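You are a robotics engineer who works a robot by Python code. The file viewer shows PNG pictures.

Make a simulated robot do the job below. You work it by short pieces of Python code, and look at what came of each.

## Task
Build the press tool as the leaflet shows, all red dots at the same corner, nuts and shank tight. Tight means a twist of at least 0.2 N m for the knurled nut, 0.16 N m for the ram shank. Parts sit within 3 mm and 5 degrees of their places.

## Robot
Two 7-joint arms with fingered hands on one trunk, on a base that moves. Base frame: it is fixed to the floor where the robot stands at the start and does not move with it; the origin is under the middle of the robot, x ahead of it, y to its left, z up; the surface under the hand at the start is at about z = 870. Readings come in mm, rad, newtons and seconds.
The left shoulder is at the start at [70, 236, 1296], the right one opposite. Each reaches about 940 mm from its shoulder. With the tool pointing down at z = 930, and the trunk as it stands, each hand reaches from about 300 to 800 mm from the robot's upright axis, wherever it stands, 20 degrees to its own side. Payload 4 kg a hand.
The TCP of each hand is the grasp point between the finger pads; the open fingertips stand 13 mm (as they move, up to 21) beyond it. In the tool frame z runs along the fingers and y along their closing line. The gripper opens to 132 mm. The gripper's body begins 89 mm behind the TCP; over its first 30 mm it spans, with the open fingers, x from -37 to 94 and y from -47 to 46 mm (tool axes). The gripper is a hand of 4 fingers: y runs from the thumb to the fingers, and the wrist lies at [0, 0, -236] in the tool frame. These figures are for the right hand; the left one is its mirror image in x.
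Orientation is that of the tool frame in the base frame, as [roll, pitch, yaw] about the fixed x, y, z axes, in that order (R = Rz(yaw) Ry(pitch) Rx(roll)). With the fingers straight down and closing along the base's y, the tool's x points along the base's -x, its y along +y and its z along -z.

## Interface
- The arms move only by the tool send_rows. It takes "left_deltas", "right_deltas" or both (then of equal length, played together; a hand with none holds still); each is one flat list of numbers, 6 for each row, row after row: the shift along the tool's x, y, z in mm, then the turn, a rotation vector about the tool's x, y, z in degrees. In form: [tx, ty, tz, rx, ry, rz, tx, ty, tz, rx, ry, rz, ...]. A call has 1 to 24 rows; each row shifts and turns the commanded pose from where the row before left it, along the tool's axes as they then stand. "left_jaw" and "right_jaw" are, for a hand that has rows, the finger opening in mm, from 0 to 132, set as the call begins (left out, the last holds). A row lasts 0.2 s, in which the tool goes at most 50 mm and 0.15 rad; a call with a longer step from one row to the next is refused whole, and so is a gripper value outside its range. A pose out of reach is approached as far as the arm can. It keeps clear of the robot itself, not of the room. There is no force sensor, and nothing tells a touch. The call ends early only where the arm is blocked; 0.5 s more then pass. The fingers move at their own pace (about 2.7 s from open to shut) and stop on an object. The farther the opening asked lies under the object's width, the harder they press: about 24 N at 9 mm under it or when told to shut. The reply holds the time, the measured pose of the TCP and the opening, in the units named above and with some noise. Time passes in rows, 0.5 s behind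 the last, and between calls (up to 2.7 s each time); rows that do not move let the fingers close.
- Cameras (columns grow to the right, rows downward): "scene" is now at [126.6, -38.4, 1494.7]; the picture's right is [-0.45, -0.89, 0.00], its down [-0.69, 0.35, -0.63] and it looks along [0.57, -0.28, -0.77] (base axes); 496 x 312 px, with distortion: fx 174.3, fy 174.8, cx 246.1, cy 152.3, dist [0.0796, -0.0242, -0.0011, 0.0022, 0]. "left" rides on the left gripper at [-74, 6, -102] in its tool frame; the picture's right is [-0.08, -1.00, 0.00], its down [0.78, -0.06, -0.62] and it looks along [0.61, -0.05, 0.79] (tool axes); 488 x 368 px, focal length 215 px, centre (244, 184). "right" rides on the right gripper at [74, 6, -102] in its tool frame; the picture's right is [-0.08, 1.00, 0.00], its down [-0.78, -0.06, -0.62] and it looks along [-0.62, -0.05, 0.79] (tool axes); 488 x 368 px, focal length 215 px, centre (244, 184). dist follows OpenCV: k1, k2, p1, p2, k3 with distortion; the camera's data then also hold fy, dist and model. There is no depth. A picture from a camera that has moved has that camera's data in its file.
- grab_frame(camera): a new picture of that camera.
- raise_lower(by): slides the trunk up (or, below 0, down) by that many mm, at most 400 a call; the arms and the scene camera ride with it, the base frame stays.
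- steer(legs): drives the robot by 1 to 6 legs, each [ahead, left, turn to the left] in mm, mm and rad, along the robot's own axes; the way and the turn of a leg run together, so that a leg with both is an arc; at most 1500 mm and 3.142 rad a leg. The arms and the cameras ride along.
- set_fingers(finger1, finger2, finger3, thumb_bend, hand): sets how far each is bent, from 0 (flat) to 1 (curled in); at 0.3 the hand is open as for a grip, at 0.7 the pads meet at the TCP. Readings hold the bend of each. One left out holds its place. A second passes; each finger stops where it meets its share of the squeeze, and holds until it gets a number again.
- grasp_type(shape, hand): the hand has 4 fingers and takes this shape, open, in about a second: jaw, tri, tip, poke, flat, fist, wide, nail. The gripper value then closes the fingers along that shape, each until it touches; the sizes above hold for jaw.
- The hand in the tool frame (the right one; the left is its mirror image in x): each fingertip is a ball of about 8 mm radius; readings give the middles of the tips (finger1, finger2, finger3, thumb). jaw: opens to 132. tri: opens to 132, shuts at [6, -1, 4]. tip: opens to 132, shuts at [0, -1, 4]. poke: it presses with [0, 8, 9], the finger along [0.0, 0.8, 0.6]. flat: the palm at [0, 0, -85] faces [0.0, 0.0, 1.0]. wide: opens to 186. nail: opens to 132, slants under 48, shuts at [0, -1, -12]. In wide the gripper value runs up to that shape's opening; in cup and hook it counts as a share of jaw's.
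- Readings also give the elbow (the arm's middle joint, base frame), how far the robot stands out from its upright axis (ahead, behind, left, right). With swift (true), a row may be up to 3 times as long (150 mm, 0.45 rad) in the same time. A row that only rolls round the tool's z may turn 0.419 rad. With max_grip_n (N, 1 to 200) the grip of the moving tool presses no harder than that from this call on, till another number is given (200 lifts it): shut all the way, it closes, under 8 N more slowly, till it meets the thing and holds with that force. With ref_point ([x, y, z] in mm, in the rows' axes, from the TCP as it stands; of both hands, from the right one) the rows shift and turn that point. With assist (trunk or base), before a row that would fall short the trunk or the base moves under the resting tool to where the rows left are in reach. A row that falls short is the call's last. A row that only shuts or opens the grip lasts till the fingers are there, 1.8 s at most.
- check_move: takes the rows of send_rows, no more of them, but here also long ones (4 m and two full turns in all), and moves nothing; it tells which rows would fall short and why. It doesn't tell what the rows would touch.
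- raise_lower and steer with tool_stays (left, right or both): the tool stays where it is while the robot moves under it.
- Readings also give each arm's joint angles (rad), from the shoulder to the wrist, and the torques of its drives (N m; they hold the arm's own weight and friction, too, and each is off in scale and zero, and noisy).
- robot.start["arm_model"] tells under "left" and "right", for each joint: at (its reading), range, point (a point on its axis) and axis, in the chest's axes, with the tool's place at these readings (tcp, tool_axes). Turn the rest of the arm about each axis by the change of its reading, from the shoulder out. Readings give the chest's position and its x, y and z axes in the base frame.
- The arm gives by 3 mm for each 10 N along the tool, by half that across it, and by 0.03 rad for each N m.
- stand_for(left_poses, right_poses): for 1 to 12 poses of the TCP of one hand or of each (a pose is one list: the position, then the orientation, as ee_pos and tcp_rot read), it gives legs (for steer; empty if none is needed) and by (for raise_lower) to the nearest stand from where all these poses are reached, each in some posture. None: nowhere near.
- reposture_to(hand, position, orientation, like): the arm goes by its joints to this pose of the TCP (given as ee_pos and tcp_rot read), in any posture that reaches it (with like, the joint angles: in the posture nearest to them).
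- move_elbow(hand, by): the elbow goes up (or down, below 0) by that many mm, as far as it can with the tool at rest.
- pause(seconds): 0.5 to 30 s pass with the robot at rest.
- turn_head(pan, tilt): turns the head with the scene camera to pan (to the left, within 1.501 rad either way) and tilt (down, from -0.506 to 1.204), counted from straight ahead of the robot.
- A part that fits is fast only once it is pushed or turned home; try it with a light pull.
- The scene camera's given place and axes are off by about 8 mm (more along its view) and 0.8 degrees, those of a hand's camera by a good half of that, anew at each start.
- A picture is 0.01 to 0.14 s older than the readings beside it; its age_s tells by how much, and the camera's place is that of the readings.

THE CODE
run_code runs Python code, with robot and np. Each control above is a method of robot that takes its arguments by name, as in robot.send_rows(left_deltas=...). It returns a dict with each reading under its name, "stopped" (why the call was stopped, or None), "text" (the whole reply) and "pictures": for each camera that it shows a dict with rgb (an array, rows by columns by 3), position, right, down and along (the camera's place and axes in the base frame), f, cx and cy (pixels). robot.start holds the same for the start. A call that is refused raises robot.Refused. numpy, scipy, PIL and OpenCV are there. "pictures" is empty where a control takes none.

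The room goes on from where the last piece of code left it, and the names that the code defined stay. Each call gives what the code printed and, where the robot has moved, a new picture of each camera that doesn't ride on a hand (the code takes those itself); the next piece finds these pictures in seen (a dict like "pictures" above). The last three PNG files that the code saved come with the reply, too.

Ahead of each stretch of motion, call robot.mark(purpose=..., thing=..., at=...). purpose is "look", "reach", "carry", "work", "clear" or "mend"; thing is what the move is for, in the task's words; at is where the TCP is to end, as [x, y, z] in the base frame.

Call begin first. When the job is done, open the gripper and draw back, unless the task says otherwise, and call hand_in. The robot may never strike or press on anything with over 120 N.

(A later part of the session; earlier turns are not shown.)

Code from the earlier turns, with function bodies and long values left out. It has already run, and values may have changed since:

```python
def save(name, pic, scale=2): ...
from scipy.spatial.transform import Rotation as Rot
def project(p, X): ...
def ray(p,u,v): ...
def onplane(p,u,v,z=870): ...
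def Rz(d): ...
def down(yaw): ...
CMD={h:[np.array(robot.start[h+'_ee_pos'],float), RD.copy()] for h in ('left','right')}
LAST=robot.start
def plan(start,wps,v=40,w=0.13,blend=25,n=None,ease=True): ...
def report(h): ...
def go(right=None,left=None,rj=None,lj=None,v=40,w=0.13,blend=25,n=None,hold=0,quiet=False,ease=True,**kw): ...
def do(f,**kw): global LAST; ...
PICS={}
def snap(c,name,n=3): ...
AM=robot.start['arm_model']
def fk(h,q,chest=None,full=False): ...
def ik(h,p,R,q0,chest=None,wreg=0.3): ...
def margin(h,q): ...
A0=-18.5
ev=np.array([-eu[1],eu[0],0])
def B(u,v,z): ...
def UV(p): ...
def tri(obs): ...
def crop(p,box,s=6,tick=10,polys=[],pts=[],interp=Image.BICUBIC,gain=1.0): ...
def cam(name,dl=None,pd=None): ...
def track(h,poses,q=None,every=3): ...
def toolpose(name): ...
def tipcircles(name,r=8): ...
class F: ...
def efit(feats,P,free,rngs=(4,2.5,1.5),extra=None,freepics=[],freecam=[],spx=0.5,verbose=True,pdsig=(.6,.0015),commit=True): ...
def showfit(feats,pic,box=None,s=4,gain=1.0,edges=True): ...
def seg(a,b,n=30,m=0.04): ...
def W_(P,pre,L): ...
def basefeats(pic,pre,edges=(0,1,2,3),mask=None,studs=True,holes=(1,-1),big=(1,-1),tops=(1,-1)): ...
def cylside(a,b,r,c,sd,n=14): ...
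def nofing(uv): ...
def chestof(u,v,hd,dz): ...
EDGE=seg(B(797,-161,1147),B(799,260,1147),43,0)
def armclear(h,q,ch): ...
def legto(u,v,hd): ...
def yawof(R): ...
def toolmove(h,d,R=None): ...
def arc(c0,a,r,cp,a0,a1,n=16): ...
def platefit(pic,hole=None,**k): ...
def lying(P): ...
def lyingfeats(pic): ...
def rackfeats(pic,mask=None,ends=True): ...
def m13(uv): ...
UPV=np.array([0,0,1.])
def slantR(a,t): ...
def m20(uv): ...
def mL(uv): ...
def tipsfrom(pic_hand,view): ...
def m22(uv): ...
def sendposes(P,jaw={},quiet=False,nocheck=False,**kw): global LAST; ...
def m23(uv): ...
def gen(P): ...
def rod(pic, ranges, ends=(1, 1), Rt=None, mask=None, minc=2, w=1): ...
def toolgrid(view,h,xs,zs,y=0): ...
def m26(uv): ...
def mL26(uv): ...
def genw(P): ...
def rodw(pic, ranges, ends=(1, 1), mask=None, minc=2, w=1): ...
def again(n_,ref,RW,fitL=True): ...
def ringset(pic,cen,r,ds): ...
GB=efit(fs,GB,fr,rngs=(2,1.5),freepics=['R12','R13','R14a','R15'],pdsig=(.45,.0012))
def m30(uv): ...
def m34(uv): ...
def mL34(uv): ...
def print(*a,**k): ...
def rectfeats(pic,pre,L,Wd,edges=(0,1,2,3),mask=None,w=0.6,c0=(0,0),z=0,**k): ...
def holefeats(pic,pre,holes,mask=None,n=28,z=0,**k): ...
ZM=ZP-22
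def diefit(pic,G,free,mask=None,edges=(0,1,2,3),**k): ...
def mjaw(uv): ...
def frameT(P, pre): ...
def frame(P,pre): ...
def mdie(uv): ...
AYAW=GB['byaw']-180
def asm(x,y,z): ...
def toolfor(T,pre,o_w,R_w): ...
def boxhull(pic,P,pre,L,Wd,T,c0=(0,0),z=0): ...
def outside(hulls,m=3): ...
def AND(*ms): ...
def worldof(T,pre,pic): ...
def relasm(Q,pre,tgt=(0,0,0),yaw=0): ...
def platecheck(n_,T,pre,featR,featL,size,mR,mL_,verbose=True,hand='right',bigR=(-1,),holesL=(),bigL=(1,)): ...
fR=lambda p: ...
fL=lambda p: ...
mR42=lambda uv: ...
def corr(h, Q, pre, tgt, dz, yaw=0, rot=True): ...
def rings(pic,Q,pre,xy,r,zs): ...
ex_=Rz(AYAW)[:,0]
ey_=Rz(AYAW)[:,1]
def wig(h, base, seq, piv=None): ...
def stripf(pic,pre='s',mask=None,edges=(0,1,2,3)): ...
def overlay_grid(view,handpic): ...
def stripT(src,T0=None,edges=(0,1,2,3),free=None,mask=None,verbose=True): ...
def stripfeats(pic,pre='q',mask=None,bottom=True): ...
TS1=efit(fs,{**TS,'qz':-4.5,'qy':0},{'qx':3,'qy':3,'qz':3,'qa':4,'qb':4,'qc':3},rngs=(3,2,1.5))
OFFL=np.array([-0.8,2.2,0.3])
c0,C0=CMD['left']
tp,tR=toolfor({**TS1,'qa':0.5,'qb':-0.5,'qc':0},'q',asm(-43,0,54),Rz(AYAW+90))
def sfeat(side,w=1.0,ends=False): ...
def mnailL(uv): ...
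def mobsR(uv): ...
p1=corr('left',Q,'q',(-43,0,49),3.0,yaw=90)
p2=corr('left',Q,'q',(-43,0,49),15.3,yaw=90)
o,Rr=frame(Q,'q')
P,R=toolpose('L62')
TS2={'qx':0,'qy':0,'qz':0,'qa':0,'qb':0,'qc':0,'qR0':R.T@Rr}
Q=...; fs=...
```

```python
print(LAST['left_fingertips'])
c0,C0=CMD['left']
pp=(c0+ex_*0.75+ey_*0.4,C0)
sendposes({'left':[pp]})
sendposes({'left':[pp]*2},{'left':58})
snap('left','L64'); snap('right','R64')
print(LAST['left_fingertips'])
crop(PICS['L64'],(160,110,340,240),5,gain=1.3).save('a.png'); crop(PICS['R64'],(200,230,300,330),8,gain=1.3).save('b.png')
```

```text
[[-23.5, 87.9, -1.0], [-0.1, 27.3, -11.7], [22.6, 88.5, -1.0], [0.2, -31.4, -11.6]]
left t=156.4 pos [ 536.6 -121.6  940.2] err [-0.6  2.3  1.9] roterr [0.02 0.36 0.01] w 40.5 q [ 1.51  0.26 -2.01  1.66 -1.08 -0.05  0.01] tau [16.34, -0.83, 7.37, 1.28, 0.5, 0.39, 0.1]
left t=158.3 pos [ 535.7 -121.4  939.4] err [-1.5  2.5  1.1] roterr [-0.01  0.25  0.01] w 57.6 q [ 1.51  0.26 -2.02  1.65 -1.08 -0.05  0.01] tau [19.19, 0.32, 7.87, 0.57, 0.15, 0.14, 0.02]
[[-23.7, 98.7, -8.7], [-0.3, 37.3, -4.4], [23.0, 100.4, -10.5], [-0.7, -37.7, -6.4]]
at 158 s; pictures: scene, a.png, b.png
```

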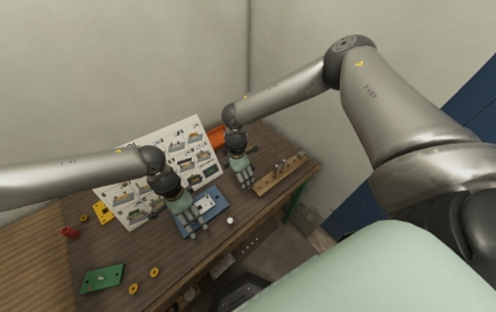

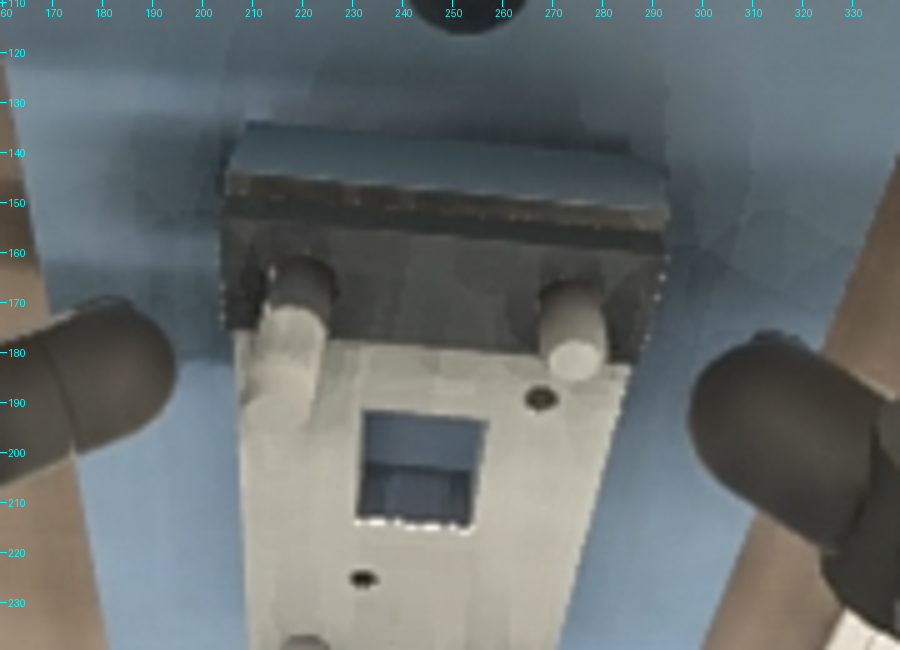

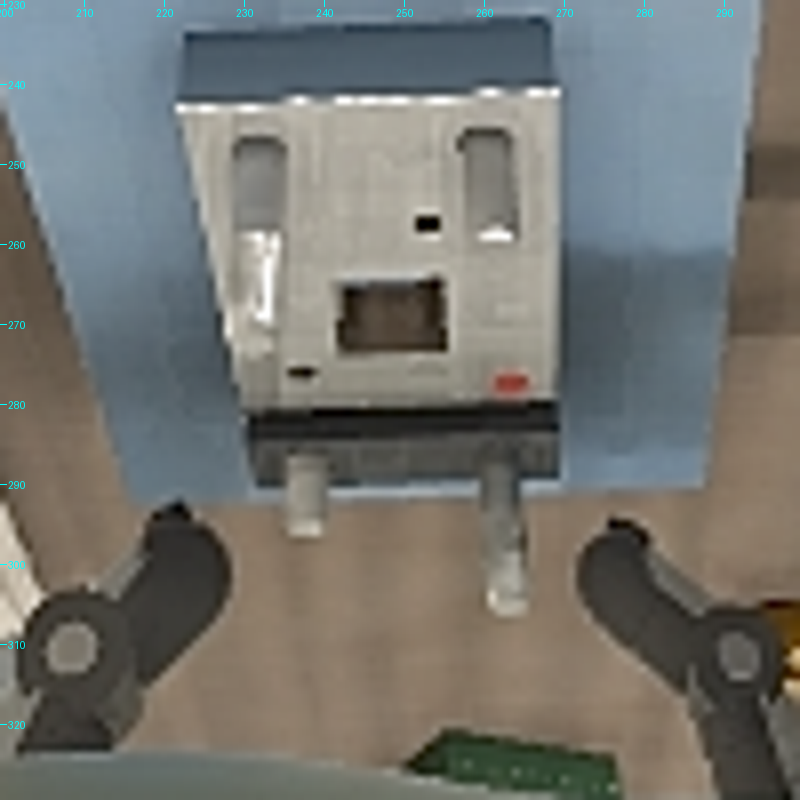

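```python
o=asm(-43,0,20); Q={**GB,'qx':o[0],'qy':o[1],'qz':o[2],'qa':0,'qb':0,'qc':0,'qR0':Rz(AYAW+90)}
fs=basefeats('L64','b',mask=mnailL,holes=(),big=(-1,),studs=False)+basefeats('R64','b',mask=nofing,holes=(),big=(1,),studs=False)
fs+=rectfeats('L64','q',55,17.4,edges=(0,1,2,3),minc=3)+rectfeats('R64','q',55,17.4,edges=(0,2),minc=3)
Q=efit(fs,Q,{'q'+k:2 for k in 'xyzabc'},freepics=['L64','R64'],pdsig=(1.5,.003),rngs=(3,2,1.5)); print(relasm(Q,'q',(-43,0,20),90))
tg=B(893,112,ZM+6)
for n in PICS:
    if n.startswith('t') : continue
    c=cam(n); d=(tg-c['position'])@c['along']
    uv=project(c,tg)[0]; H,W=PICS[n]['rgb'].shape[:2]
    if d>0 and 0<uv[0]<W and 0<uv[1]<H and UV(c['position'])[1]>300: print(n,UV(c['position']).round(),uv.round())
print(EDGE)
```

```text
qx=536.37(0.20) qy=-121.11(0.18) qz=923.69(0.21) qa=-0.60(0.72) qb=-0.09(0.64) qc=0.50(0.50)
  L64 [-0.78  0.79  0.63] [0.07 0.04 0.1 ]
  R64 [ 1.28 -0.03 -0.05] [-0.09 -0.01 -0.02]
  med|r| {'L64': 0.18, 'R64': 0.17}
(array([-0.54, -0.1 , -0.07]), array([ 0.27, -0.55,  0.5 ]))
L4 [ 609.  469. 1156.] [195. 205.]
L12 [ 608.  473. 1156.] [194. 205.]
[[ 704.73 -405.57 1147.  ]
 [ 707.95 -396.08 1147.  ]
 [ 711.18 -386.59 1147.  ]
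 [ 714.41 -377.1  1147.  ]
 [ 717.63 -367.61 1147.  ]
 [ 720.86 -358.12 1147.  ]
 [ 724.08 -348.63 1147.  ]
 [ 727.31 -339.14 1147.  ]
 [ 730.53 -329.65 1147.  ]
 [ 733.76 -320.16 1147.  ]
 [ 736.99 -310.66 1147.  ]
 [ 740.21 -301.17 1147.  ]
 [ 743.44 -291.68 1147.  ]
 [ 746.66 -282.19 1147.  ]
 [ 749.89 -272.7  1147.  ]
 [ 753.11 -263.21 1147.  ]
 [ 756.34 -253.72 1147.  ]
 [ 759.57 -244.23 1147.  ]
 [ 762.79 -234.74 1147.  ]
 [ 766.02 -225.25 1147.  ]
 [ 769.24 -215.76 1147.  ]
 [ 772.47 -206.27 1147.  ]
 [ 775.69 -196.78 1147.  ]
 [ 778.92 -187.29 1147.  ]
 [ 782.15 -177.79 1147.  ]
 [ 785.37 -168.3  1147.  ]
 [ 788.6  -158.81 1147.  ]
 [ 791.82 -149.32 1147.  ]
 [ 795.05 -139.83 1147.  ]
 [ 798.27 -130.34 1147.  ]
 [ 801.5  -120.85 1147.  ]
 [ 804.73 -111.36 1147.  ]
 [ 807.95 -101.87 1147.  ]
 [ 811.18  -92.38 1147.  ]
 [ 814.4   -82.89 1147.  ]
 [ 817.63  -73.4  1147.  ]
 [ 820.86  -63.91 1147.  ]
 [ 824.08  -54.42 1147.  ]
 [ 827.31  -44.93 1147.  ]
 [ 830.53  -35.43 1147.  ]
 [ 833.76  -25.94 1147.  ]
 [ 836.98  -16.45 1147.  ]
 [ 840.21   -6.96 1147.  ]]
at 158 s; pictures: none, as the robot has not moved
```

```python
c=cam('L12')
pl=[]
for u in range(820,1001,20): pl.append(project(c,[B(u,v,ZM) for v in (0,260)]))
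for v in range(0,261,20): pl.append(project(c,[B(u,v,ZM) for u in (820,1000)]))
crop(PICS['L12'],(100,110,300,290),5,gain=1.5).save('a.png')
crop(PICS['L12'],(100,110,300,290),5,gain=1.5,polys=pl).save('b.png')
save('c.png',PICS['L12'])
```

```text
at 158 s; pictures: a.png, b.png, c.png
```

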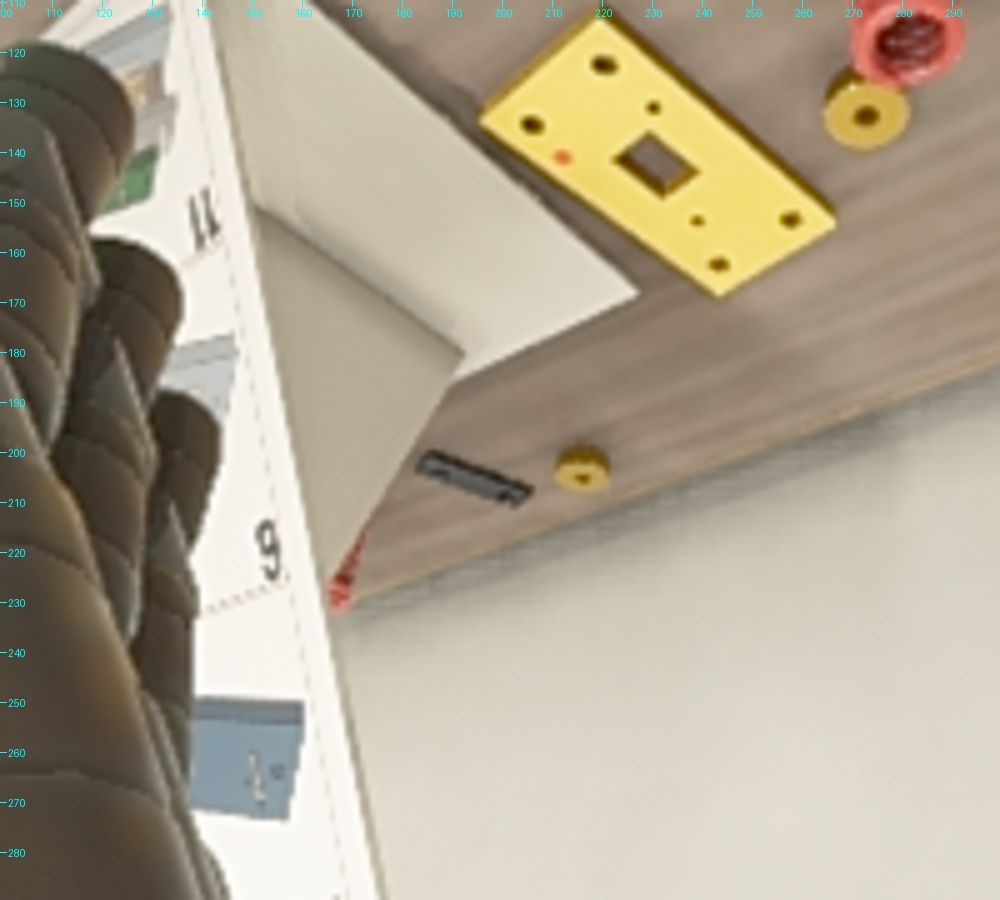

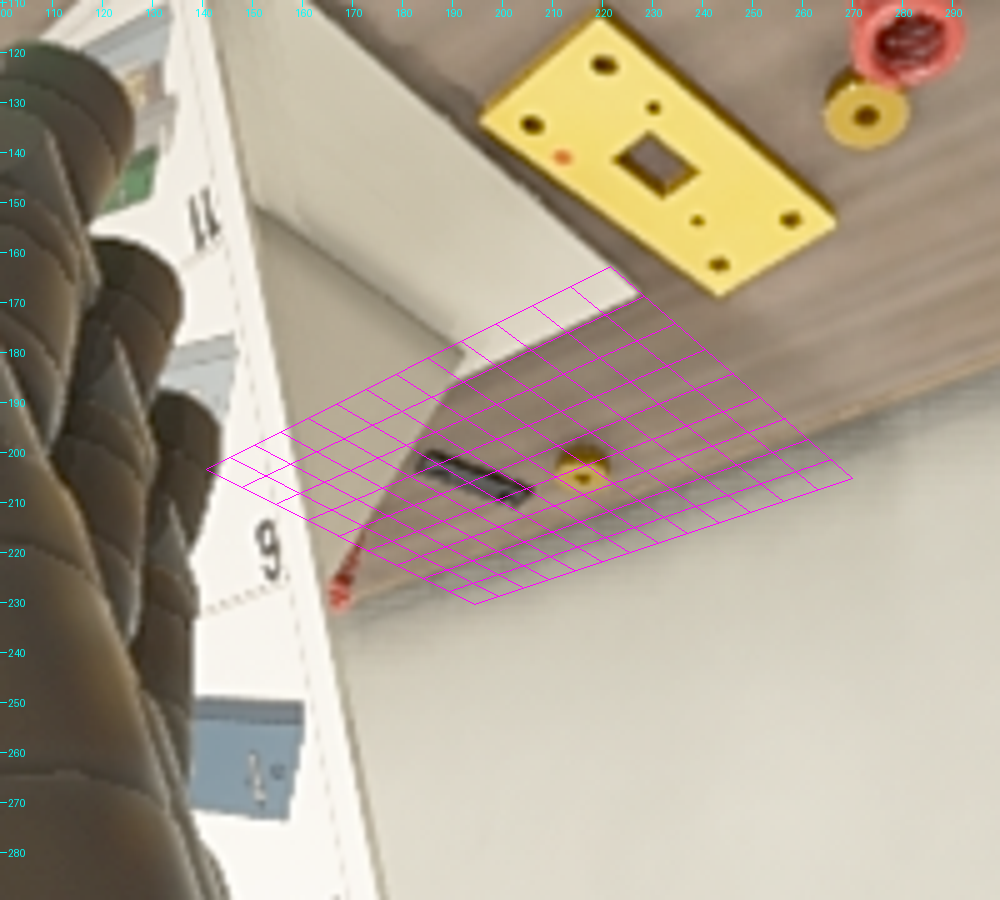

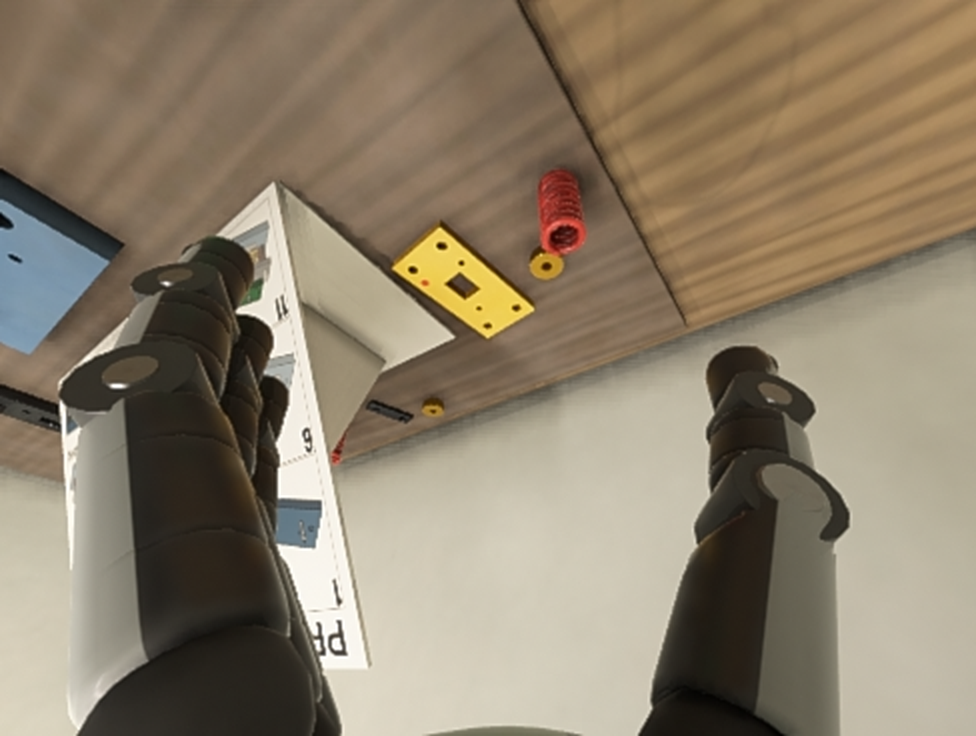

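```python
def onv(c,u,v,vv):
    w=ray(c,u,v); o=c['position']; t=(B(0,vv,0)-o)@ev/(w@ev); return UV(o+w*t)
c=cam('L12'); print(UV(onplane(c,192,180,ZM+2)),[onv(c,*p,180) for p in ((150,151),(192,180),(160,238))])
print(np.array(AM['left']['range']))
qL=np.array(LAST['left_joint angles']); qR=np.array(LAST['right_joint angles'])
tests={'left':{'fstrip':(B(893,112,ZM-3),203),'fspring':(B(872,40,ZM+35),203),'fnut':(B(912,166,ZM+12),180),'stripper':(B(788,313,ZM+12),187),'plR':(asm(43,0,17),180),'pl0':(asm(0,0,30),90),'plL':(asm(-78,0,130),90),'obs':(B(545,232,965),90),'nut1':(B(459,229,ZM+12),90),'green':(B(553,380,ZM+12),63)},
 'right':{'obs':(B(545,-175,968),90),'pil':(B(466,-368,990),90),'sq':(B(466,-503,940),90),'holder':(B(662,-262,895),2.6),'asm':(asm(0,0,110),90),'shank':(B(428,-53,915),90)}}
for st in ((90,105,-36,120),(90,105,-43,120),(92,70,-43,100),(92,105,-48,100)):
    ch=chestof(*st); print(st)
    for h in tests:
        out=[]
        for n,(p,ph) in tests[h].items():
            q0=(qL if h=='left' else qR).copy(); q0[6]+=np.radians(ph-90)*(1 if h=='left' else -1)
            q,er=ik(h,p,down(A0+ph),q0,ch,0.5); P,Q,pts,_=fk(h,q,ch,True)
            out.append('%s e%.0f m%.2f(j%d) el%s%s'%(n,er,margin(h,q).min(),margin(h,q).argmin()+1,UV(pts[3]).round().astype(int).tolist(),' clr%.0f j7 %.1f'%(armclear(h,q,ch),q[6]) if n[0]=='f' else ''))
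        print('  ',h,' | '.join(out))
```

```text
[823.64 176.95 883.75] [array([722.09, 180.  , 887.17]), array([821.41, 180.  , 886.55]), array([ 786.17,  180.  , 1024.27])]
[[-1.15  2.97]
 [-0.4   2.57]
 [-2.57  2.57]
 [ 0.03  2.51]
 [-1.47  1.47]
 [-2.01  2.01]
 [-3.    3.  ]]
(90, 105, -36, 120)
   left fstrip e1 m0.00(j3) el[593, 165, 1283] clr-4 j7 1.5 | fspring e0 m0.00(j3) el[607, 147, 1345] clr22 j7 1.6 | fnut e2 m0.00(j3) el[602, 191, 1289] clr14 j7 1.0 | stripper e0 m0.28(j3) el[593, 416, 1388] | plR e0 m0.40(j5) el[626, 201, 1373] | pl0 e0 m0.40(j5) el[631, 243, 1385] | plL e0 m0.22(j5) el[620, 345, 1440] | obs e0 m0.22(j4) el[543, 489, 1397] | nut1 e0 m0.20(j4) el[573, 446, 1367] | green e0 m0.44(j3) el[461, 557, 1409]
   right obs e0 m0.32(j2) el[317, -284, 1415] | pil e0 m0.33(j3) el[221, -398, 1448] | sq e0 m0.10(j3) el[235, -388, 1399] | holder e28 m0.00(j3) el[332, -186, 1305] | asm e0 m0.00(j2) el[352, -175, 1419] | shank e0 m0.30(j2) el[319, -273, 1367]
(90, 105, -43, 120)
   left fstrip e0 m0.10(j3) el[637, 186, 1335] clr19 j7 1.5 | fspring e0 m0.20(j3) el[639, 163, 1366] clr30 j7 1.5 | fnut e0 m0.04(j3) el[642, 211, 1343] clr36 j7 1.1 | stripper e0 m0.34(j3) el[595, 417, 1389] | plR e0 m0.42(j5) el[645, 191, 1377] | pl0 e0 m0.41(j5) el[649, 235, 1388] | plL e0 m0.16(j4) el[630, 346, 1429] | obs e0 m0.17(j4) el[538, 487, 1402] | nut1 e0 m0.16(j4) el[577, 442, 1375] | green e0 m0.43(j3) el[475, 533, 1433]
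   right obs e0 m0.14(j2) el[299, -253, 1408] | pil e0 m0.31(j3) el[214, -370, 1444] | sq e0 m0.00(j3) el[234, -348, 1375] | holder e48 m0.00(j2) el[303, -207, 1324] | asm e19 m0.00(j2) el[310, -196, 1340] | shank e0 m0.17(j2) el[293, -259, 1366]
(92, 70, -43, 100)
   left fstrip e0 m0.17(j3) el[647, 190, 1340] clr27 j7 1.4 | fspring e0 m0.26(j3) el[650, 171, 1366] clr32 j7 1.5 | fnut e0 m0.09(j3) el[648, 210, 1345] clr43 j7 0.9 | stripper e0 m0.42(j3) el[579, 409, 1374] | plR e0 m0.40(j5) el[651, 193, 1371] | pl0 e0 m0.37(j4) el[649, 240, 1380] | plL e0 m0.07(j4) el[612, 357, 1404] | obs e0 m0.13(j4) el[498, 486, 1394] | nut1 e0 m0.11(j4) el[534, 457, 1377] | green e0 m0.44(j4) el[447, 512, 1434]
   right obs e0 m0.11(j2) el[305, -278, 1402] | pil e0 m0.38(j3) el[214, -405, 1437] | sq e0 m0.07(j3) el[226, -397, 1395] | holder e45 m0.00(j2) el[310, -243, 1325] | asm e31 m0.00(j2) el[314, -233, 1331] | shank e0 m0.10(j2) el[305, -273, 1355]
(92, 105, -48, 100)
   left fstrip e0 m0.22(j3) el[658, 205, 1343] clr31 j7 1.4 | fspring e0 m0.29(j3) el[660, 184, 1367] clr32 j7 1.5 | fnut e0 m0.16(j3) el[659, 229, 1350] clr49 j7 0.9 | stripper e0 m0.47(j3) el[589, 425, 1376] | plR e0 m0.40(j5) el[660, 188, 1371] | pl0 e0 m0.38(j4) el[661, 234, 1379] | plL e0 m0.07(j4) el[633, 352, 1403] | obs e0 m0.10(j4) el[526, 489, 1396] | nut1 e0 m0.09(j4) el[571, 447, 1374] | green e0 m0.39(j4) el[475, 518, 1442]
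   right obs e0 m0.02(j2) el[286, -234, 1397] | pil e0 m0.31(j3) el[207, -349, 1433] | sq e1 m0.00(j3) el[236, -307, 1324] | holder e63 m0.00(j2) el[282, -223, 1320] | asm e35 m0.00(j2) el[286, -216, 1330] | shank e0 m0.09(j2) el[276, -252, 1360]
at 158 s; pictures: none, as the robot has not moved
```

```python
c0,C0=CMD['left']
wp1=[(c0+[0,0,40],C0),(B(590,330,1000),down(A0+125))]
P1=plan(CMD['left'],wp1,45,0.13,30)
print(len(P1)); q1=track('left',P1,every=2)
def trackst(h,poses,q,ch,every=2,wreg=2.0):
    for i,(p,R) in enumerate(poses):
        q,er=ik(h,p,R,q,ch,wreg)
        if i%every==0 or i==len(poses)-1:
            P,Q,pts,_=fk(h,q,ch,True); print(i,UV(p).round(),'err %.1f'%er,q,'m %.2f'%margin(h,q).min(),'elbow',UV(pts[3]).round(),'clr %.0f'%armclear(h,q,ch))
    return q
ST2=(92,75,-45,120)
q=q1.copy()
for s_ in np.linspace(0,1,8):
    ch=chestof(84+(ST2[0]-84)*s_,109+(ST2[1]-109)*s_,-11.5+(ST2[2]+11.5)*s_,120); q,er=ik('left',*P1[-1],q,ch,2.0)
wp2=[(B(720,385,1000),down(A0+150)),(B(885,350,990),down(A0+185)),(B(897,200,945),down(A0+203)),(B(893,112,ZM+30),down(A0+203)),(B(893,112,ZM-3),down(A0+203))]
P2=plan(P1[-1],wp2,45,0.13,60); print(len(P2)); q2=trackst('left',P2,q,ch)
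print(legto(*ST2[:3]))
```

```text
9
0 [549.  53. 958.] err 0.0 [ 1.54  0.26 -1.99  1.68 -1.11 -0.03  0.03] m 0.35 elbow [ 552.  318. 1390.]
2 [558. 118. 983.] err 0.0 [ 1.6   0.45 -1.99  1.84 -1.15 -0.05  0.13] m 0.32 elbow [ 548.  385. 1409.]
4 [571. 203. 990.] err 0.0 [ 1.63  0.68 -2.02  1.94 -1.15 -0.08  0.18] m 0.31 elbow [ 526.  462. 1417.]
6 [584. 288. 997.] err 0.0 [ 1.67  0.9  -2.05  1.97 -1.17 -0.09  0.18] m 0.30 elbow [ 488.  529. 1422.]
8 [ 590.  330. 1000.] err 0.0 [ 1.69  1.01 -2.07  1.96 -1.18 -0.09  0.17] m 0.29 elbow [ 465.  558. 1423.]
16
0 [ 607.  337. 1000.] err 0.0 [ 1.67  2.14 -1.98  2.13 -1.32 -0.22 -0.14] m 0.14 elbow [ 412.  526. 1387.] clr 165
2 [ 677.  366. 1000.] err 0.0 [ 1.7   2.03 -1.97  1.86 -1.32 -0.14 -0.06] m 0.14 elbow [ 447.  512. 1386.] clr 120
4 [749. 377. 998.] err 0.0 [ 1.74  1.86 -2.01  1.56 -1.3  -0.05  0.08] m 0.17 elbow [ 500.  484. 1390.] clr 85
6 [818. 364. 994.] err 0.0 [ 1.73  1.63 -2.09  1.27 -1.22  0.09  0.28] m 0.24 elbow [ 560.  434. 1401.] clr 64
8 [877. 332. 985.] err 0.0 [ 1.6   1.38 -2.12  0.98 -1.13  0.28  0.54] m 0.33 elbow [ 611.  365. 1402.] clr 64
10 [893. 251. 960.] err 0.0 [ 1.48  1.2  -2.05  0.91 -1.08  0.31  0.88] m 0.38 elbow [ 635.  310. 1387.] clr 52
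12 [895. 168. 933.] err 0.0 [ 1.39  1.02 -2.    0.83 -1.06  0.3   1.1 ] m 0.41 elbow [ 648.  252. 1366.] clr 55
14 [893. 112. 892.] err 0.0 [ 1.29  0.84 -2.01  0.66 -1.    0.36  1.16] m 0.47 elbow [ 646.  194. 1333.] clr 46
15 [893. 112. 879.] err 0.0 [ 1.26  0.8  -2.02  0.6  -0.97  0.39  1.16] m 0.50 elbow [ 643.  184. 1322.] clr 34
[23.777161039261106, -26.196276978753826, -0.5842840750163993]
at 158 s; pictures: none, as the robot has not moved
```

```python
robot.mark(purpose='reach',thing='second strip',at=[float(x) for x in B(893,112,ZM-3)])
wp1=[(c0+[0,0,40],C0),(B(600,350,1000),down(A0+125))]
go(left=wp1,right=[(B(540,-235,972),CMD['right'][1])],v=45,blend=30,lj=40,max_grip_n=200)
r=do(robot.steer,legs=[legto(*ST2[:3])],tool_stays='both')
print(r['text'][:300]); x,y,th=LAST['robot x, y, heading']; print(UV([x,y,0]),np.degrees(th)-A0)
report('left'); report('right'); print(UV(LAST['left_elbow']),UV(LAST['right_elbow']))
snap('left','L65'); snap('right','R65'); save('a.png',PICS['L65'])
```

```text
right t=161.4 pos [ 435.4 -397.1  972. ] err [-2.1 -2.9  0. ] roterr [ 0.41 -0.04  0.27] w 121.3 q [ 1.74  0.67 -2.24  1.73 -0.99  0.04 -0.74] tau [16.06, -1.92, 9.99, -0.29, -0.01, -0.04, -0.01]
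left t=161.4 pos [ 679.8  144.9 1001.5] err [-0.3  3.4  1.5] roterr [-0.06  0.02  0.22] w 40.2 q [ 1.74  1.05 -2.11  1.94 -1.17 -0.06  0.1 ] tau [14.11, -1.32, 8.01, -0.1, 0.0, 0.12, 0.14]
time_s: 166.7
left_ee_pos: [679.6, 144.8, 1000.9]
left_tcp_rot: [3.138, 0.0, -1.282]
left_gripper_width: 40.2
left_shape: nail
left_bend: [0.01, 0.62, 0.02, 0.43]
left_fingertips: [[-23.3, 102.9, -12.2], [0.1, 27.5, -10.5], [22.8, 99.7, -9.7], [0.1, -29.7, -11.7]]
left_joint angles: [1.752, 2.241, -
[96.14 78.25  0.  ] -45.27020259806063
left t=166.7 pos [ 679.6  144.8 1000.9] err [-0.5  3.3  0.9] roterr [-0.06  0.2   0.05] w 40.2 q [ 1.75  2.24 -1.97  2.15 -1.42 -0.23 -0.26] tau [-5.05, -2.15, 7.54, 2.14, -0.08, -0.09, 0.08]
right t=166.7 pos [ 435.7 -397.2  971.7] err [-1.8 -3.  -0.3] roterr [0.12 0.18 0.1 ] w 121.3 q [ 1.61 -0.24 -2.15  1.1  -1.05  0.3  -0.96] tau [18.16, 1.39, 8.66, -1.83, -0.01, -0.15, 0.02]
[ 383.27  529.58 1363.7 ] [ 286.59 -300.6  1405.4 ]
at 167 s; pictures: scene, a.png
```

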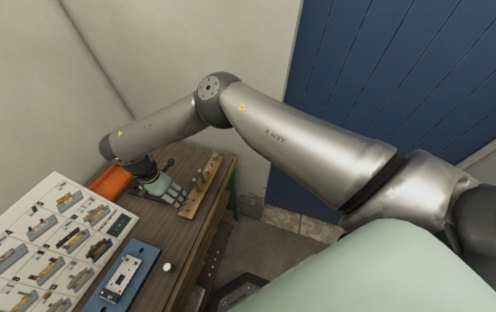

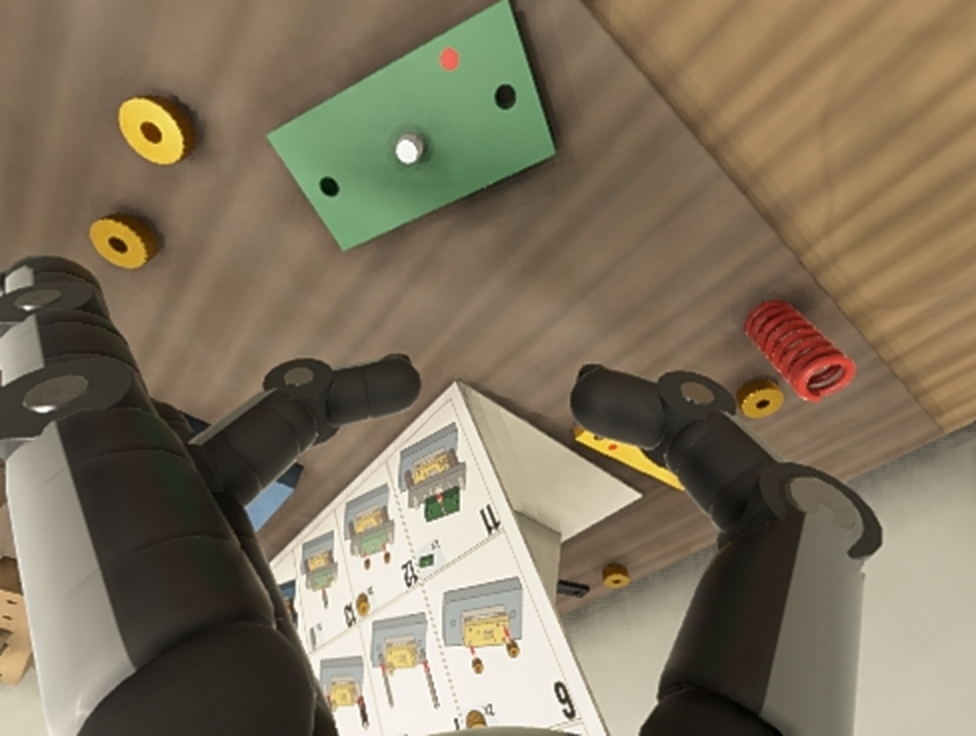

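```python
wp2=[(B(715,418,1000),down(A0+150)),(B(885,385,995),down(A0+182)),(B(900,190,965),down(A0+205))]
P2=plan(CMD['left'],wp2,45,0.13,70); print(len(P2)); ch=(np.array(LAST['chest position']),np.array(LAST['chest axes']).T)
q2=trackst('left',P2,np.array(LAST['left_joint angles']),ch,every=3)
sendposes({'left':P2},{'left':28})
ch=(np.array(LAST['chest position']),np.array(LAST['chest axes']).T)
print('elbow',UV(LAST['left_elbow']),'clr',armclear('left',np.array(LAST['left_joint angles']),ch),LAST['chest position'])
snap('left','L66'); save('a.png',PICS['L66'])
```

```text
14
0 [ 615.  359. 1000.] err 0.0 [ 1.76  2.21 -1.97  2.09 -1.41 -0.22 -0.23] m 0.05 elbow [ 397.  529. 1363.] clr 167
3 [ 709.  405. 1000.] err 0.0 [ 1.82  2.04 -1.98  1.68 -1.4  -0.13 -0.11] m 0.07 elbow [ 454.  510. 1366.] clr 129
6 [820. 398. 997.] err 0.0 [ 1.84  1.69 -2.14  1.22 -1.28  0.07  0.16] m 0.19 elbow [ 552.  446. 1390.] clr 97
9 [890. 317. 984.] err 0.0 [ 1.64  1.33 -2.17  0.95 -1.13  0.31  0.65] m 0.33 elbow [ 623.  352. 1399.] clr 66
12 [899. 203. 967.] err 0.0 [ 1.53  1.14 -2.08  0.95 -1.11  0.29  1.08] m 0.35 elbow [ 647.  289. 1389.] clr 58
13 [900. 190. 965.] err 0.0 [ 1.52  1.11 -2.07  0.93 -1.11  0.29  1.12] m 0.35 elbow [ 650.  280. 1387.] clr 59
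left t=170.0 pos [ 912.9 -103.8  966. ] err [-0.9  1.6  1. ] roterr [0.08 0.07 0.03] w 27.8 q [ 1.41  1.15 -1.84  0.92 -1.2   0.19  1.04] tau [14.33, 3.91, 6.43, -1.95, 0.25, 0.08, 0.05]
elbow [ 643.23  290.62 1375.3 ] clr 56.74568604289789 [116.0, 40.1, 1411.6]
at 170 s; pictures: scene, a.png
```

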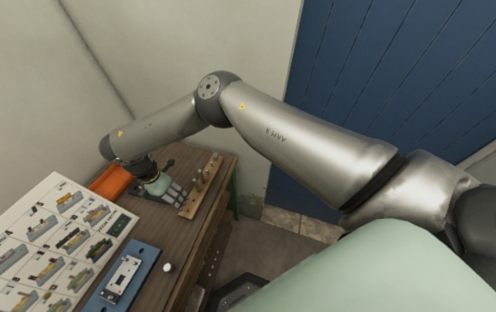

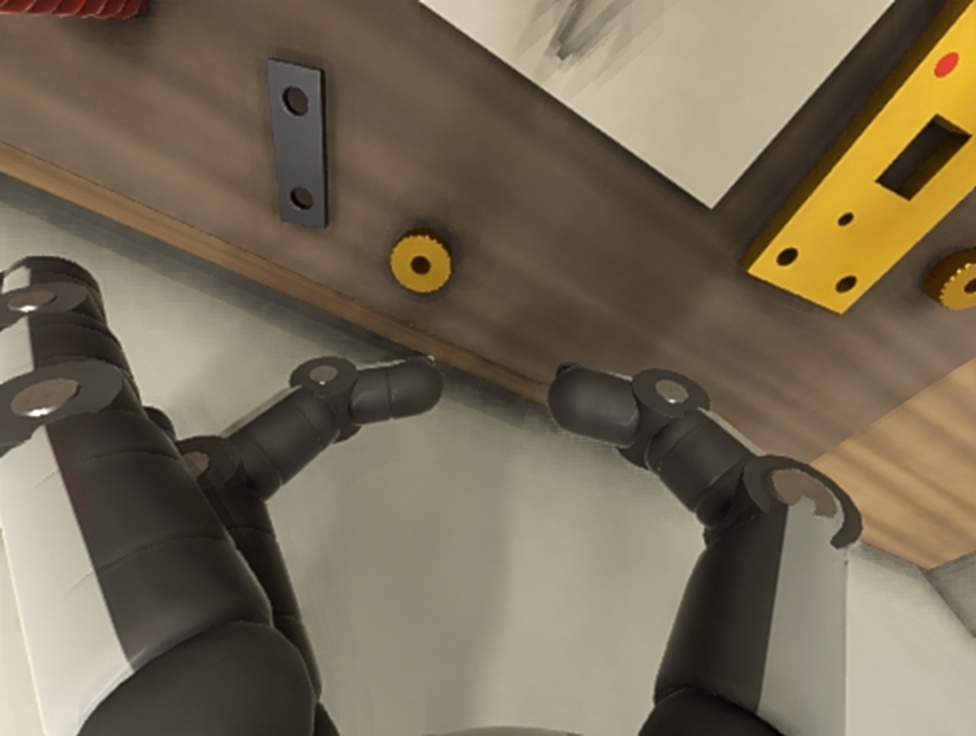

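```python
c=cam('L66')
h1=onplane(c,295/2-.25,100/2-.25,ZM+6); h2=onplane(c,301/2-.25,197/2-.25,ZM+6); print(UV(h1),UV(h2),np.linalg.norm(h1-h2))
m=(h1+h2)/2; d=h2-h1
G2={'sx':m[0],'sy':m[1],'sz':ZM+6,'syaw':np.degrees(np.arctan2(d[1],d[0]))}
fs=stripf('L66'); G2=efit(fs,G2,{'sx':3,'sy':3,'sz':(ZM+6,0.4),'syaw':3}); print(UV([G2['sx'],G2['sy'],0]),G2['syaw']-A0)
print('nut',UV(onplane(c,420/2-.25,264/2-.25,ZM+12)))
for p in ((150,8),(140,14),(0,18)): print('spring edge',[UV(onplane(c,p[0]/2,p[1]/2,ZM+z)).round() for z in (0,25,50)])
print('foot',UV(onplane(c,711/2,209/2,ZM+2)),UV(onplane(c,418/2,0,ZM+2)))
print('bench back edge',[UV(onplane(c,p[0]/2,p[1]/2,ZM-3)).round() for p in ((0,170),(545,400))])
print('mat back edge',[UV(onplane(c,p[0]/2,p[1]/2,ZM)).round() for p in ((0,140),(545,385))])
crop(PICS['L66'],(0,0,250,170),4,gain=1.6,polys=[f.uv for f in fs]).save('a.png')
# wedge back edge from two views
crop(PICS['L65'],(220,180,340,330),7,gain=1.0).save('b.png')
```

```text
[881.1  101.16 887.75] [913.42 111.54 887.75] 33.94256340013923
sx=884.79(0.09) sy=-183.59(0.12) sz=888.25(0.31) syaw=-0.74(0.19)
  med|r| {'L66': 0.2}
[897.32 106.64   0.  ] 17.75537069727183
nut [913.47 164.44 893.75]
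spring edge [array([880.,  52., 882.]), array([874.,  65., 907.]), array([867.,  79., 932.])]
spring edge [array([884.,  49., 882.]), array([876.,  63., 907.]), array([869.,  77., 932.])]
spring edge [array([908.,   8., 882.]), array([897.,  28., 907.]), array([887.,  47., 932.])]
foot [836.04 261.56 883.75] [835.02 127.97 883.75]
bench back edge [array([967.,   0., 879.]), array([963., 265., 879.])]
mat back edge [array([952.,   4., 882.]), array([952., 256., 882.])]
at 170 s; pictures: a.png, b.png
```

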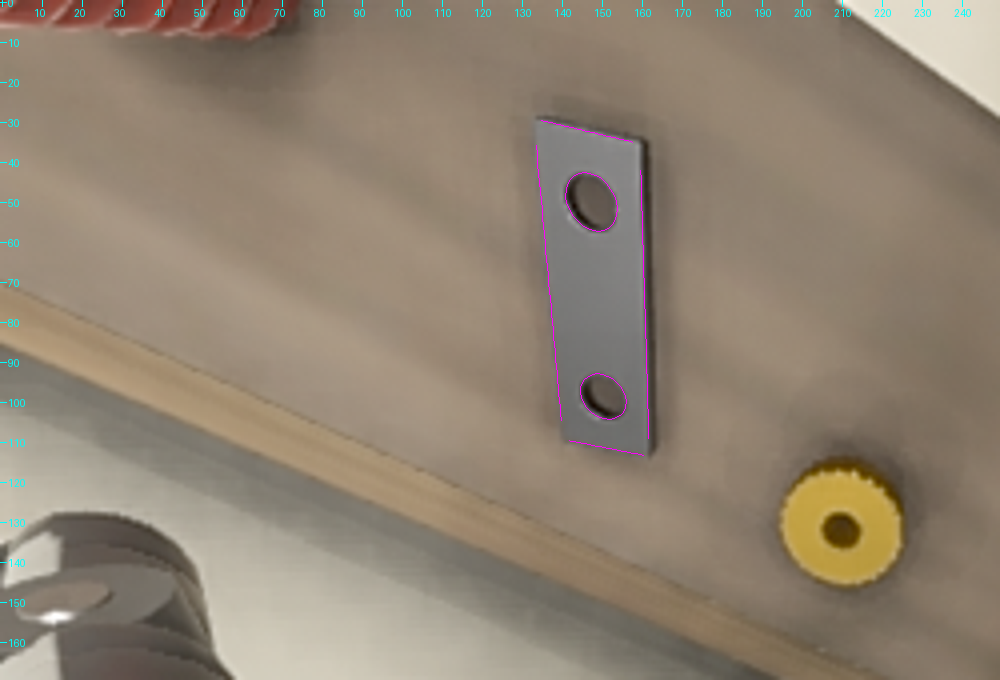

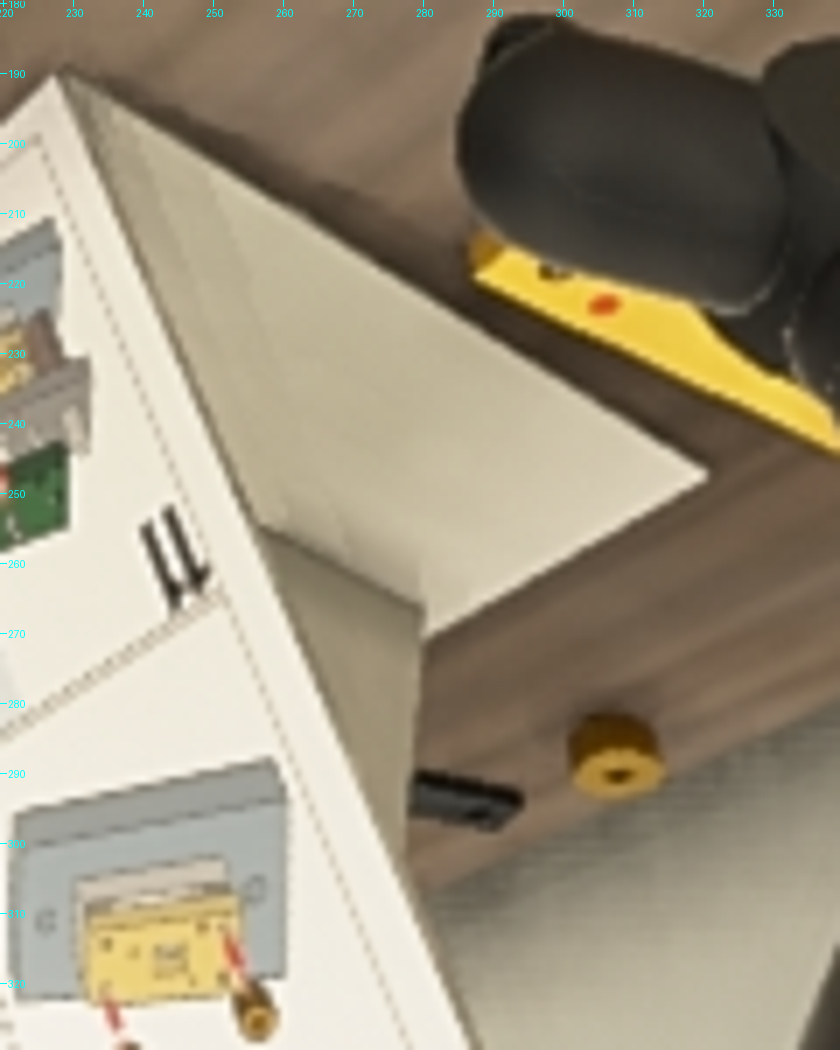

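```python
X,res=tri([(cam('L12'),192.3,180),(cam('L65'),280,266.7)]); print(UV(X),res)
vv=UV(X)[1]
print([onv(cam('L65'),*p,vv) for p in ((280,267),(277.3,303))],[onv(cam('L12'),*p,vv) for p in ((192.3,180),(160,238))])
s2=np.array([G2['sx'],G2['sy'],ZM]); Rg=down(A0+209)
P3=plan(CMD['left'],[(s2+[0,0,45]+ev*8,Rg),(s2+[0,0,-4],Rg)],22,0.13,25)
q2=trackst('left',P3,np.array(LAST['left_joint angles']),ch,every=2)
```

```text
[819.18 183.81 890.03] [array([-0.1,  0.1]), array([ 0.1, -0.2])]
[array([818.8 , 183.81, 891.09]), array([801.52, 183.81, 956.11])] [array([819.34, 183.81, 889.59]), array([ 783.85,  183.81, 1025.98])]
0 [900. 182. 961.] err 0.0 [ 1.4   1.11 -1.84  0.89 -1.19  0.2   1.06] m 0.28 elbow [ 649.  278. 1370.] clr 59
2 [898. 147. 943.] err 0.0 [ 1.36  1.03 -1.82  0.84 -1.17  0.2   1.13] m 0.30 elbow [ 653.  251. 1359.] clr 58
4 [897. 115. 918.] err 0.0 [ 1.31  0.92 -1.82  0.74 -1.13  0.22  1.18] m 0.34 elbow [ 654.  217. 1341.] clr 57
6 [897. 108. 884.] err 0.0 [ 1.24  0.83 -1.85  0.6  -1.07  0.28  1.17] m 0.40 elbow [ 649.  189. 1317.] clr 43
7 [897. 107. 878.] err 0.0 [ 1.22  0.81 -1.86  0.57 -1.06  0.3   1.17] m 0.41 elbow [ 647.  183. 1312.] clr 37
at 170 s; pictures: none, as the robot has not moved
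```

```python
OFFL=np.array([-0.9,1.8,0.3])
go(left=[(s2+[0,0,48]+ev*14-OFFL,Rg),(s2+[0,0,14]-OFFL,Rg)],v=22,blend=25)
snap('left','L67')
ch=(np.array(LAST['chest position']),np.array(LAST['chest axes']).T)
print('elbow',UV(LAST['left_elbow']),'clr',armclear('left',np.array(LAST['left_joint angles']),ch),LAST['left_fingertips'],LAST['left_gripper_width'])
save('a.png',PICS['L67'])
```

```text
left t=172.4 pos [ 883.9 -183.4  897.8] err [-1.8  2.   2.3] roterr [0.01 0.12 0.21] w 27.8 q [ 1.25  0.86 -1.81  0.65 -1.1   0.24  1.17] tau [18.03, 5.26, 4.16, -2.69, 0.01, 0.02, 0.08]
elbow [ 649.78  197.59 1327.5 ] clr 55.40669056760136 [[-22.7, 102.8, -12.1], [-1.0, 21.8, -10.6], [22.8, 102.0, -11.9], [-1.4, -24.0, -11.9]] 27.8
at 172 s; pictures: scene, a.png
```

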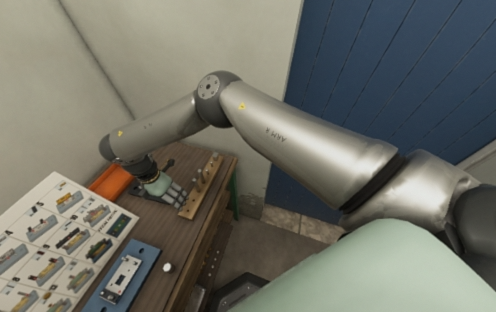

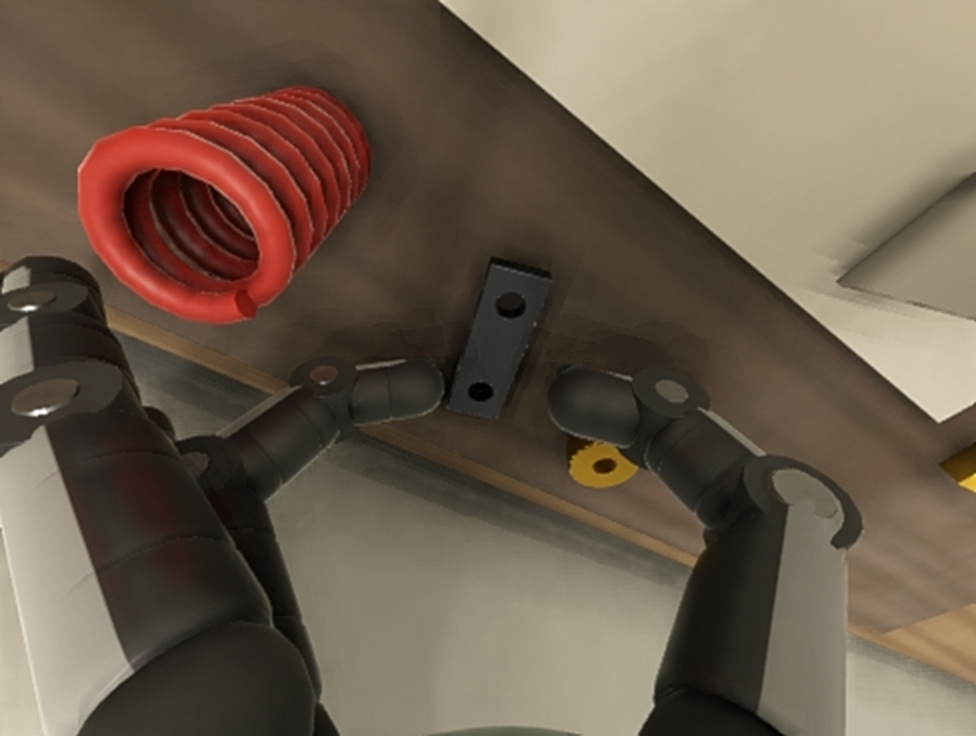

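```python
fs=stripf('L67'); G2=efit(fs,G2,{'sx':3,'sy':3,'sz':(ZM+6,0.4),'syaw':3}); P,R=toolpose('L67'); o,Rr=frame(G2,'s'); st=R.T@(o-P); print('strip in tool',st,'tool z',P[2]-ZM)
c=cam('L67')
for H in (50,55,60,65): print(H,UV(onplane(c,95,112.5,ZM+H)).round(1))
def springf(pic,pre='g',mask=None,top=True,base=True):
    C=lambda P,z:np.array([P[pre+'x'],P[pre+'y'],P[pre+'z']+z])
    fs=[F(pic,lambda P,c,sd=sd:cylside(C(P,4),C(P,P['gH']-4),P['gR'],c,sd,40),mask,chan=[1,-.6,-.4],minc=3,w=.5) for sd in (1,-1)]
    if top: fs.append(F(pic,lambda P,c:arc(C(P,P['gH']-2),UPV,P['gR'],c,110,250,30),mask,chan=[1,-.6,-.4],minc=3))
    if base: fs.append(F(pic,lambda P,c:arc(C(P,2),UPV,P['gR'],c,-70,70,30),mask,chan=[1,-.6,-.4],minc=3))
    return fs
p0=onplane(c,95,112.5,ZM+55)
SP={'gx':p0[0],'gy':p0[1],'gz':ZM,'gR':14.,'gH':57.}
fg=springf('L67'); SP=efit(fg,SP,{'gx':5,'gy':5,'gR':3,'gH':8},rngs=(8,5,3,2)); sp=np.array([SP['gx'],SP['gy'],ZM+SP['gH']]); print(UV(sp),'in tool',R.T@(sp-P))
showfit(fg,'L67',s=6).save('a.png')
```

```text
sx=886.12(0.16) sy=-184.84(0.07) sz=888.84(0.25) syaw=-0.33(0.18)
  med|r| {'L67': 0.33}
strip in tool [ 0.06 -0.39  7.73] tool z 14.822733827906518
50 [880.1  36.4 931.8]
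55 [876.6  38.3 936.8]
60 [873.2  40.3 941.8]
65 [869.8  42.2 946.8]
gx=844.37(0.08) gy=-241.38(0.08) gR=13.36(0.06) gH=59.84(0.17)
  med|r| {'L67': 0.19}
[877.33  39.02 941.59] in tool [-51.53  47.44 -44.92]
at 172 s; pictures: a.png
```

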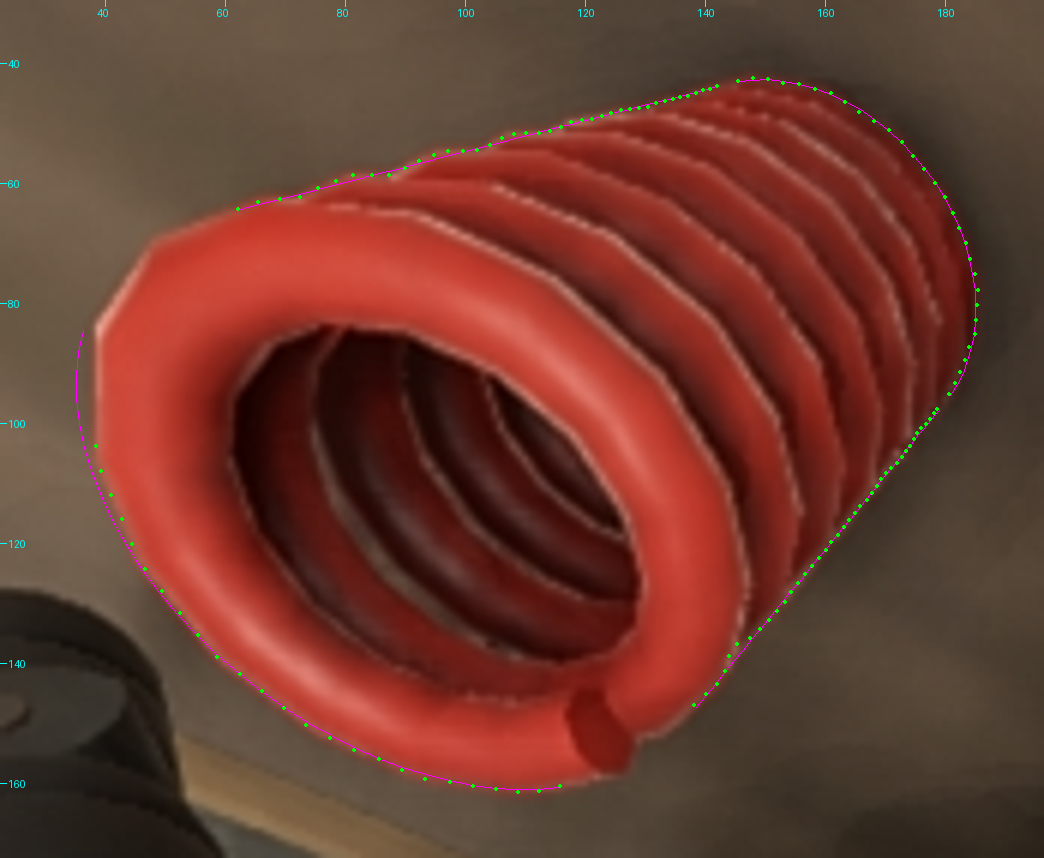

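```python
p_,R_=toolmove('left',(0.4,0.6,0)); R_=Rz(2)@R_
sendposes({'left':[(p_-[0,0,z],R_) for z in (5,11,16,18.5,19.2)]},{'left':24})
print(LAST['left_fingertips'])
sendposes({'left':[tuple(CMD['left'])]*6},{'left':4},max_grip_n=5)
snap('left','L68')
P,R=toolpose('L68'); print('tool',UV(P), 'mat in tool z',P[2]-ZM); print(LAST['left_fingertips'],LAST['left_gripper_width'],LAST['left_bend'])
crop(PICS['L68'],(150,110,350,260),5,gain=1.6,polys=tipcircles('L68')).save('a.png')
```

```text
left t=173.9 pos [ 885.6 -183.7  878.9] err [-0.6  2.2  2.6] roterr [-0.17  0.08 -0.18] w 24.1 q [ 1.23  0.81 -1.88  0.57 -1.05  0.32  1.21] tau [17.7, 3.93, 3.72, -2.17, 0.4, 0.15, 0.11]
[[-23.2, 100.7, -9.7], [-0.1, 20.3, -11.4], [23.1, 103.7, -12.2], [0.1, -20.9, -12.0]]
left t=175.5 pos [ 885.5 -185.3  881. ] err [-0.7  0.6  4.7] roterr [-0.65  0.15 -0.01] w 13.7 q [ 1.23  0.82 -1.87  0.57 -1.04  0.32  1.21] tau [14.67, 4.82, 2.59, -2.7, -0.49, -0.19, -0.01]
tool [899.35 105.07 880.37] mat in tool z -1.3832330779999893
[[-23.7, 96.5, -7.3], [0.5, 14.6, -10.1], [23.1, 92.2, -3.5], [0.4, -16.1, -12.6]] 13.7 [0.07, 0.72, 0.12, 0.55]
at 176 s; pictures: scene, a.png
```

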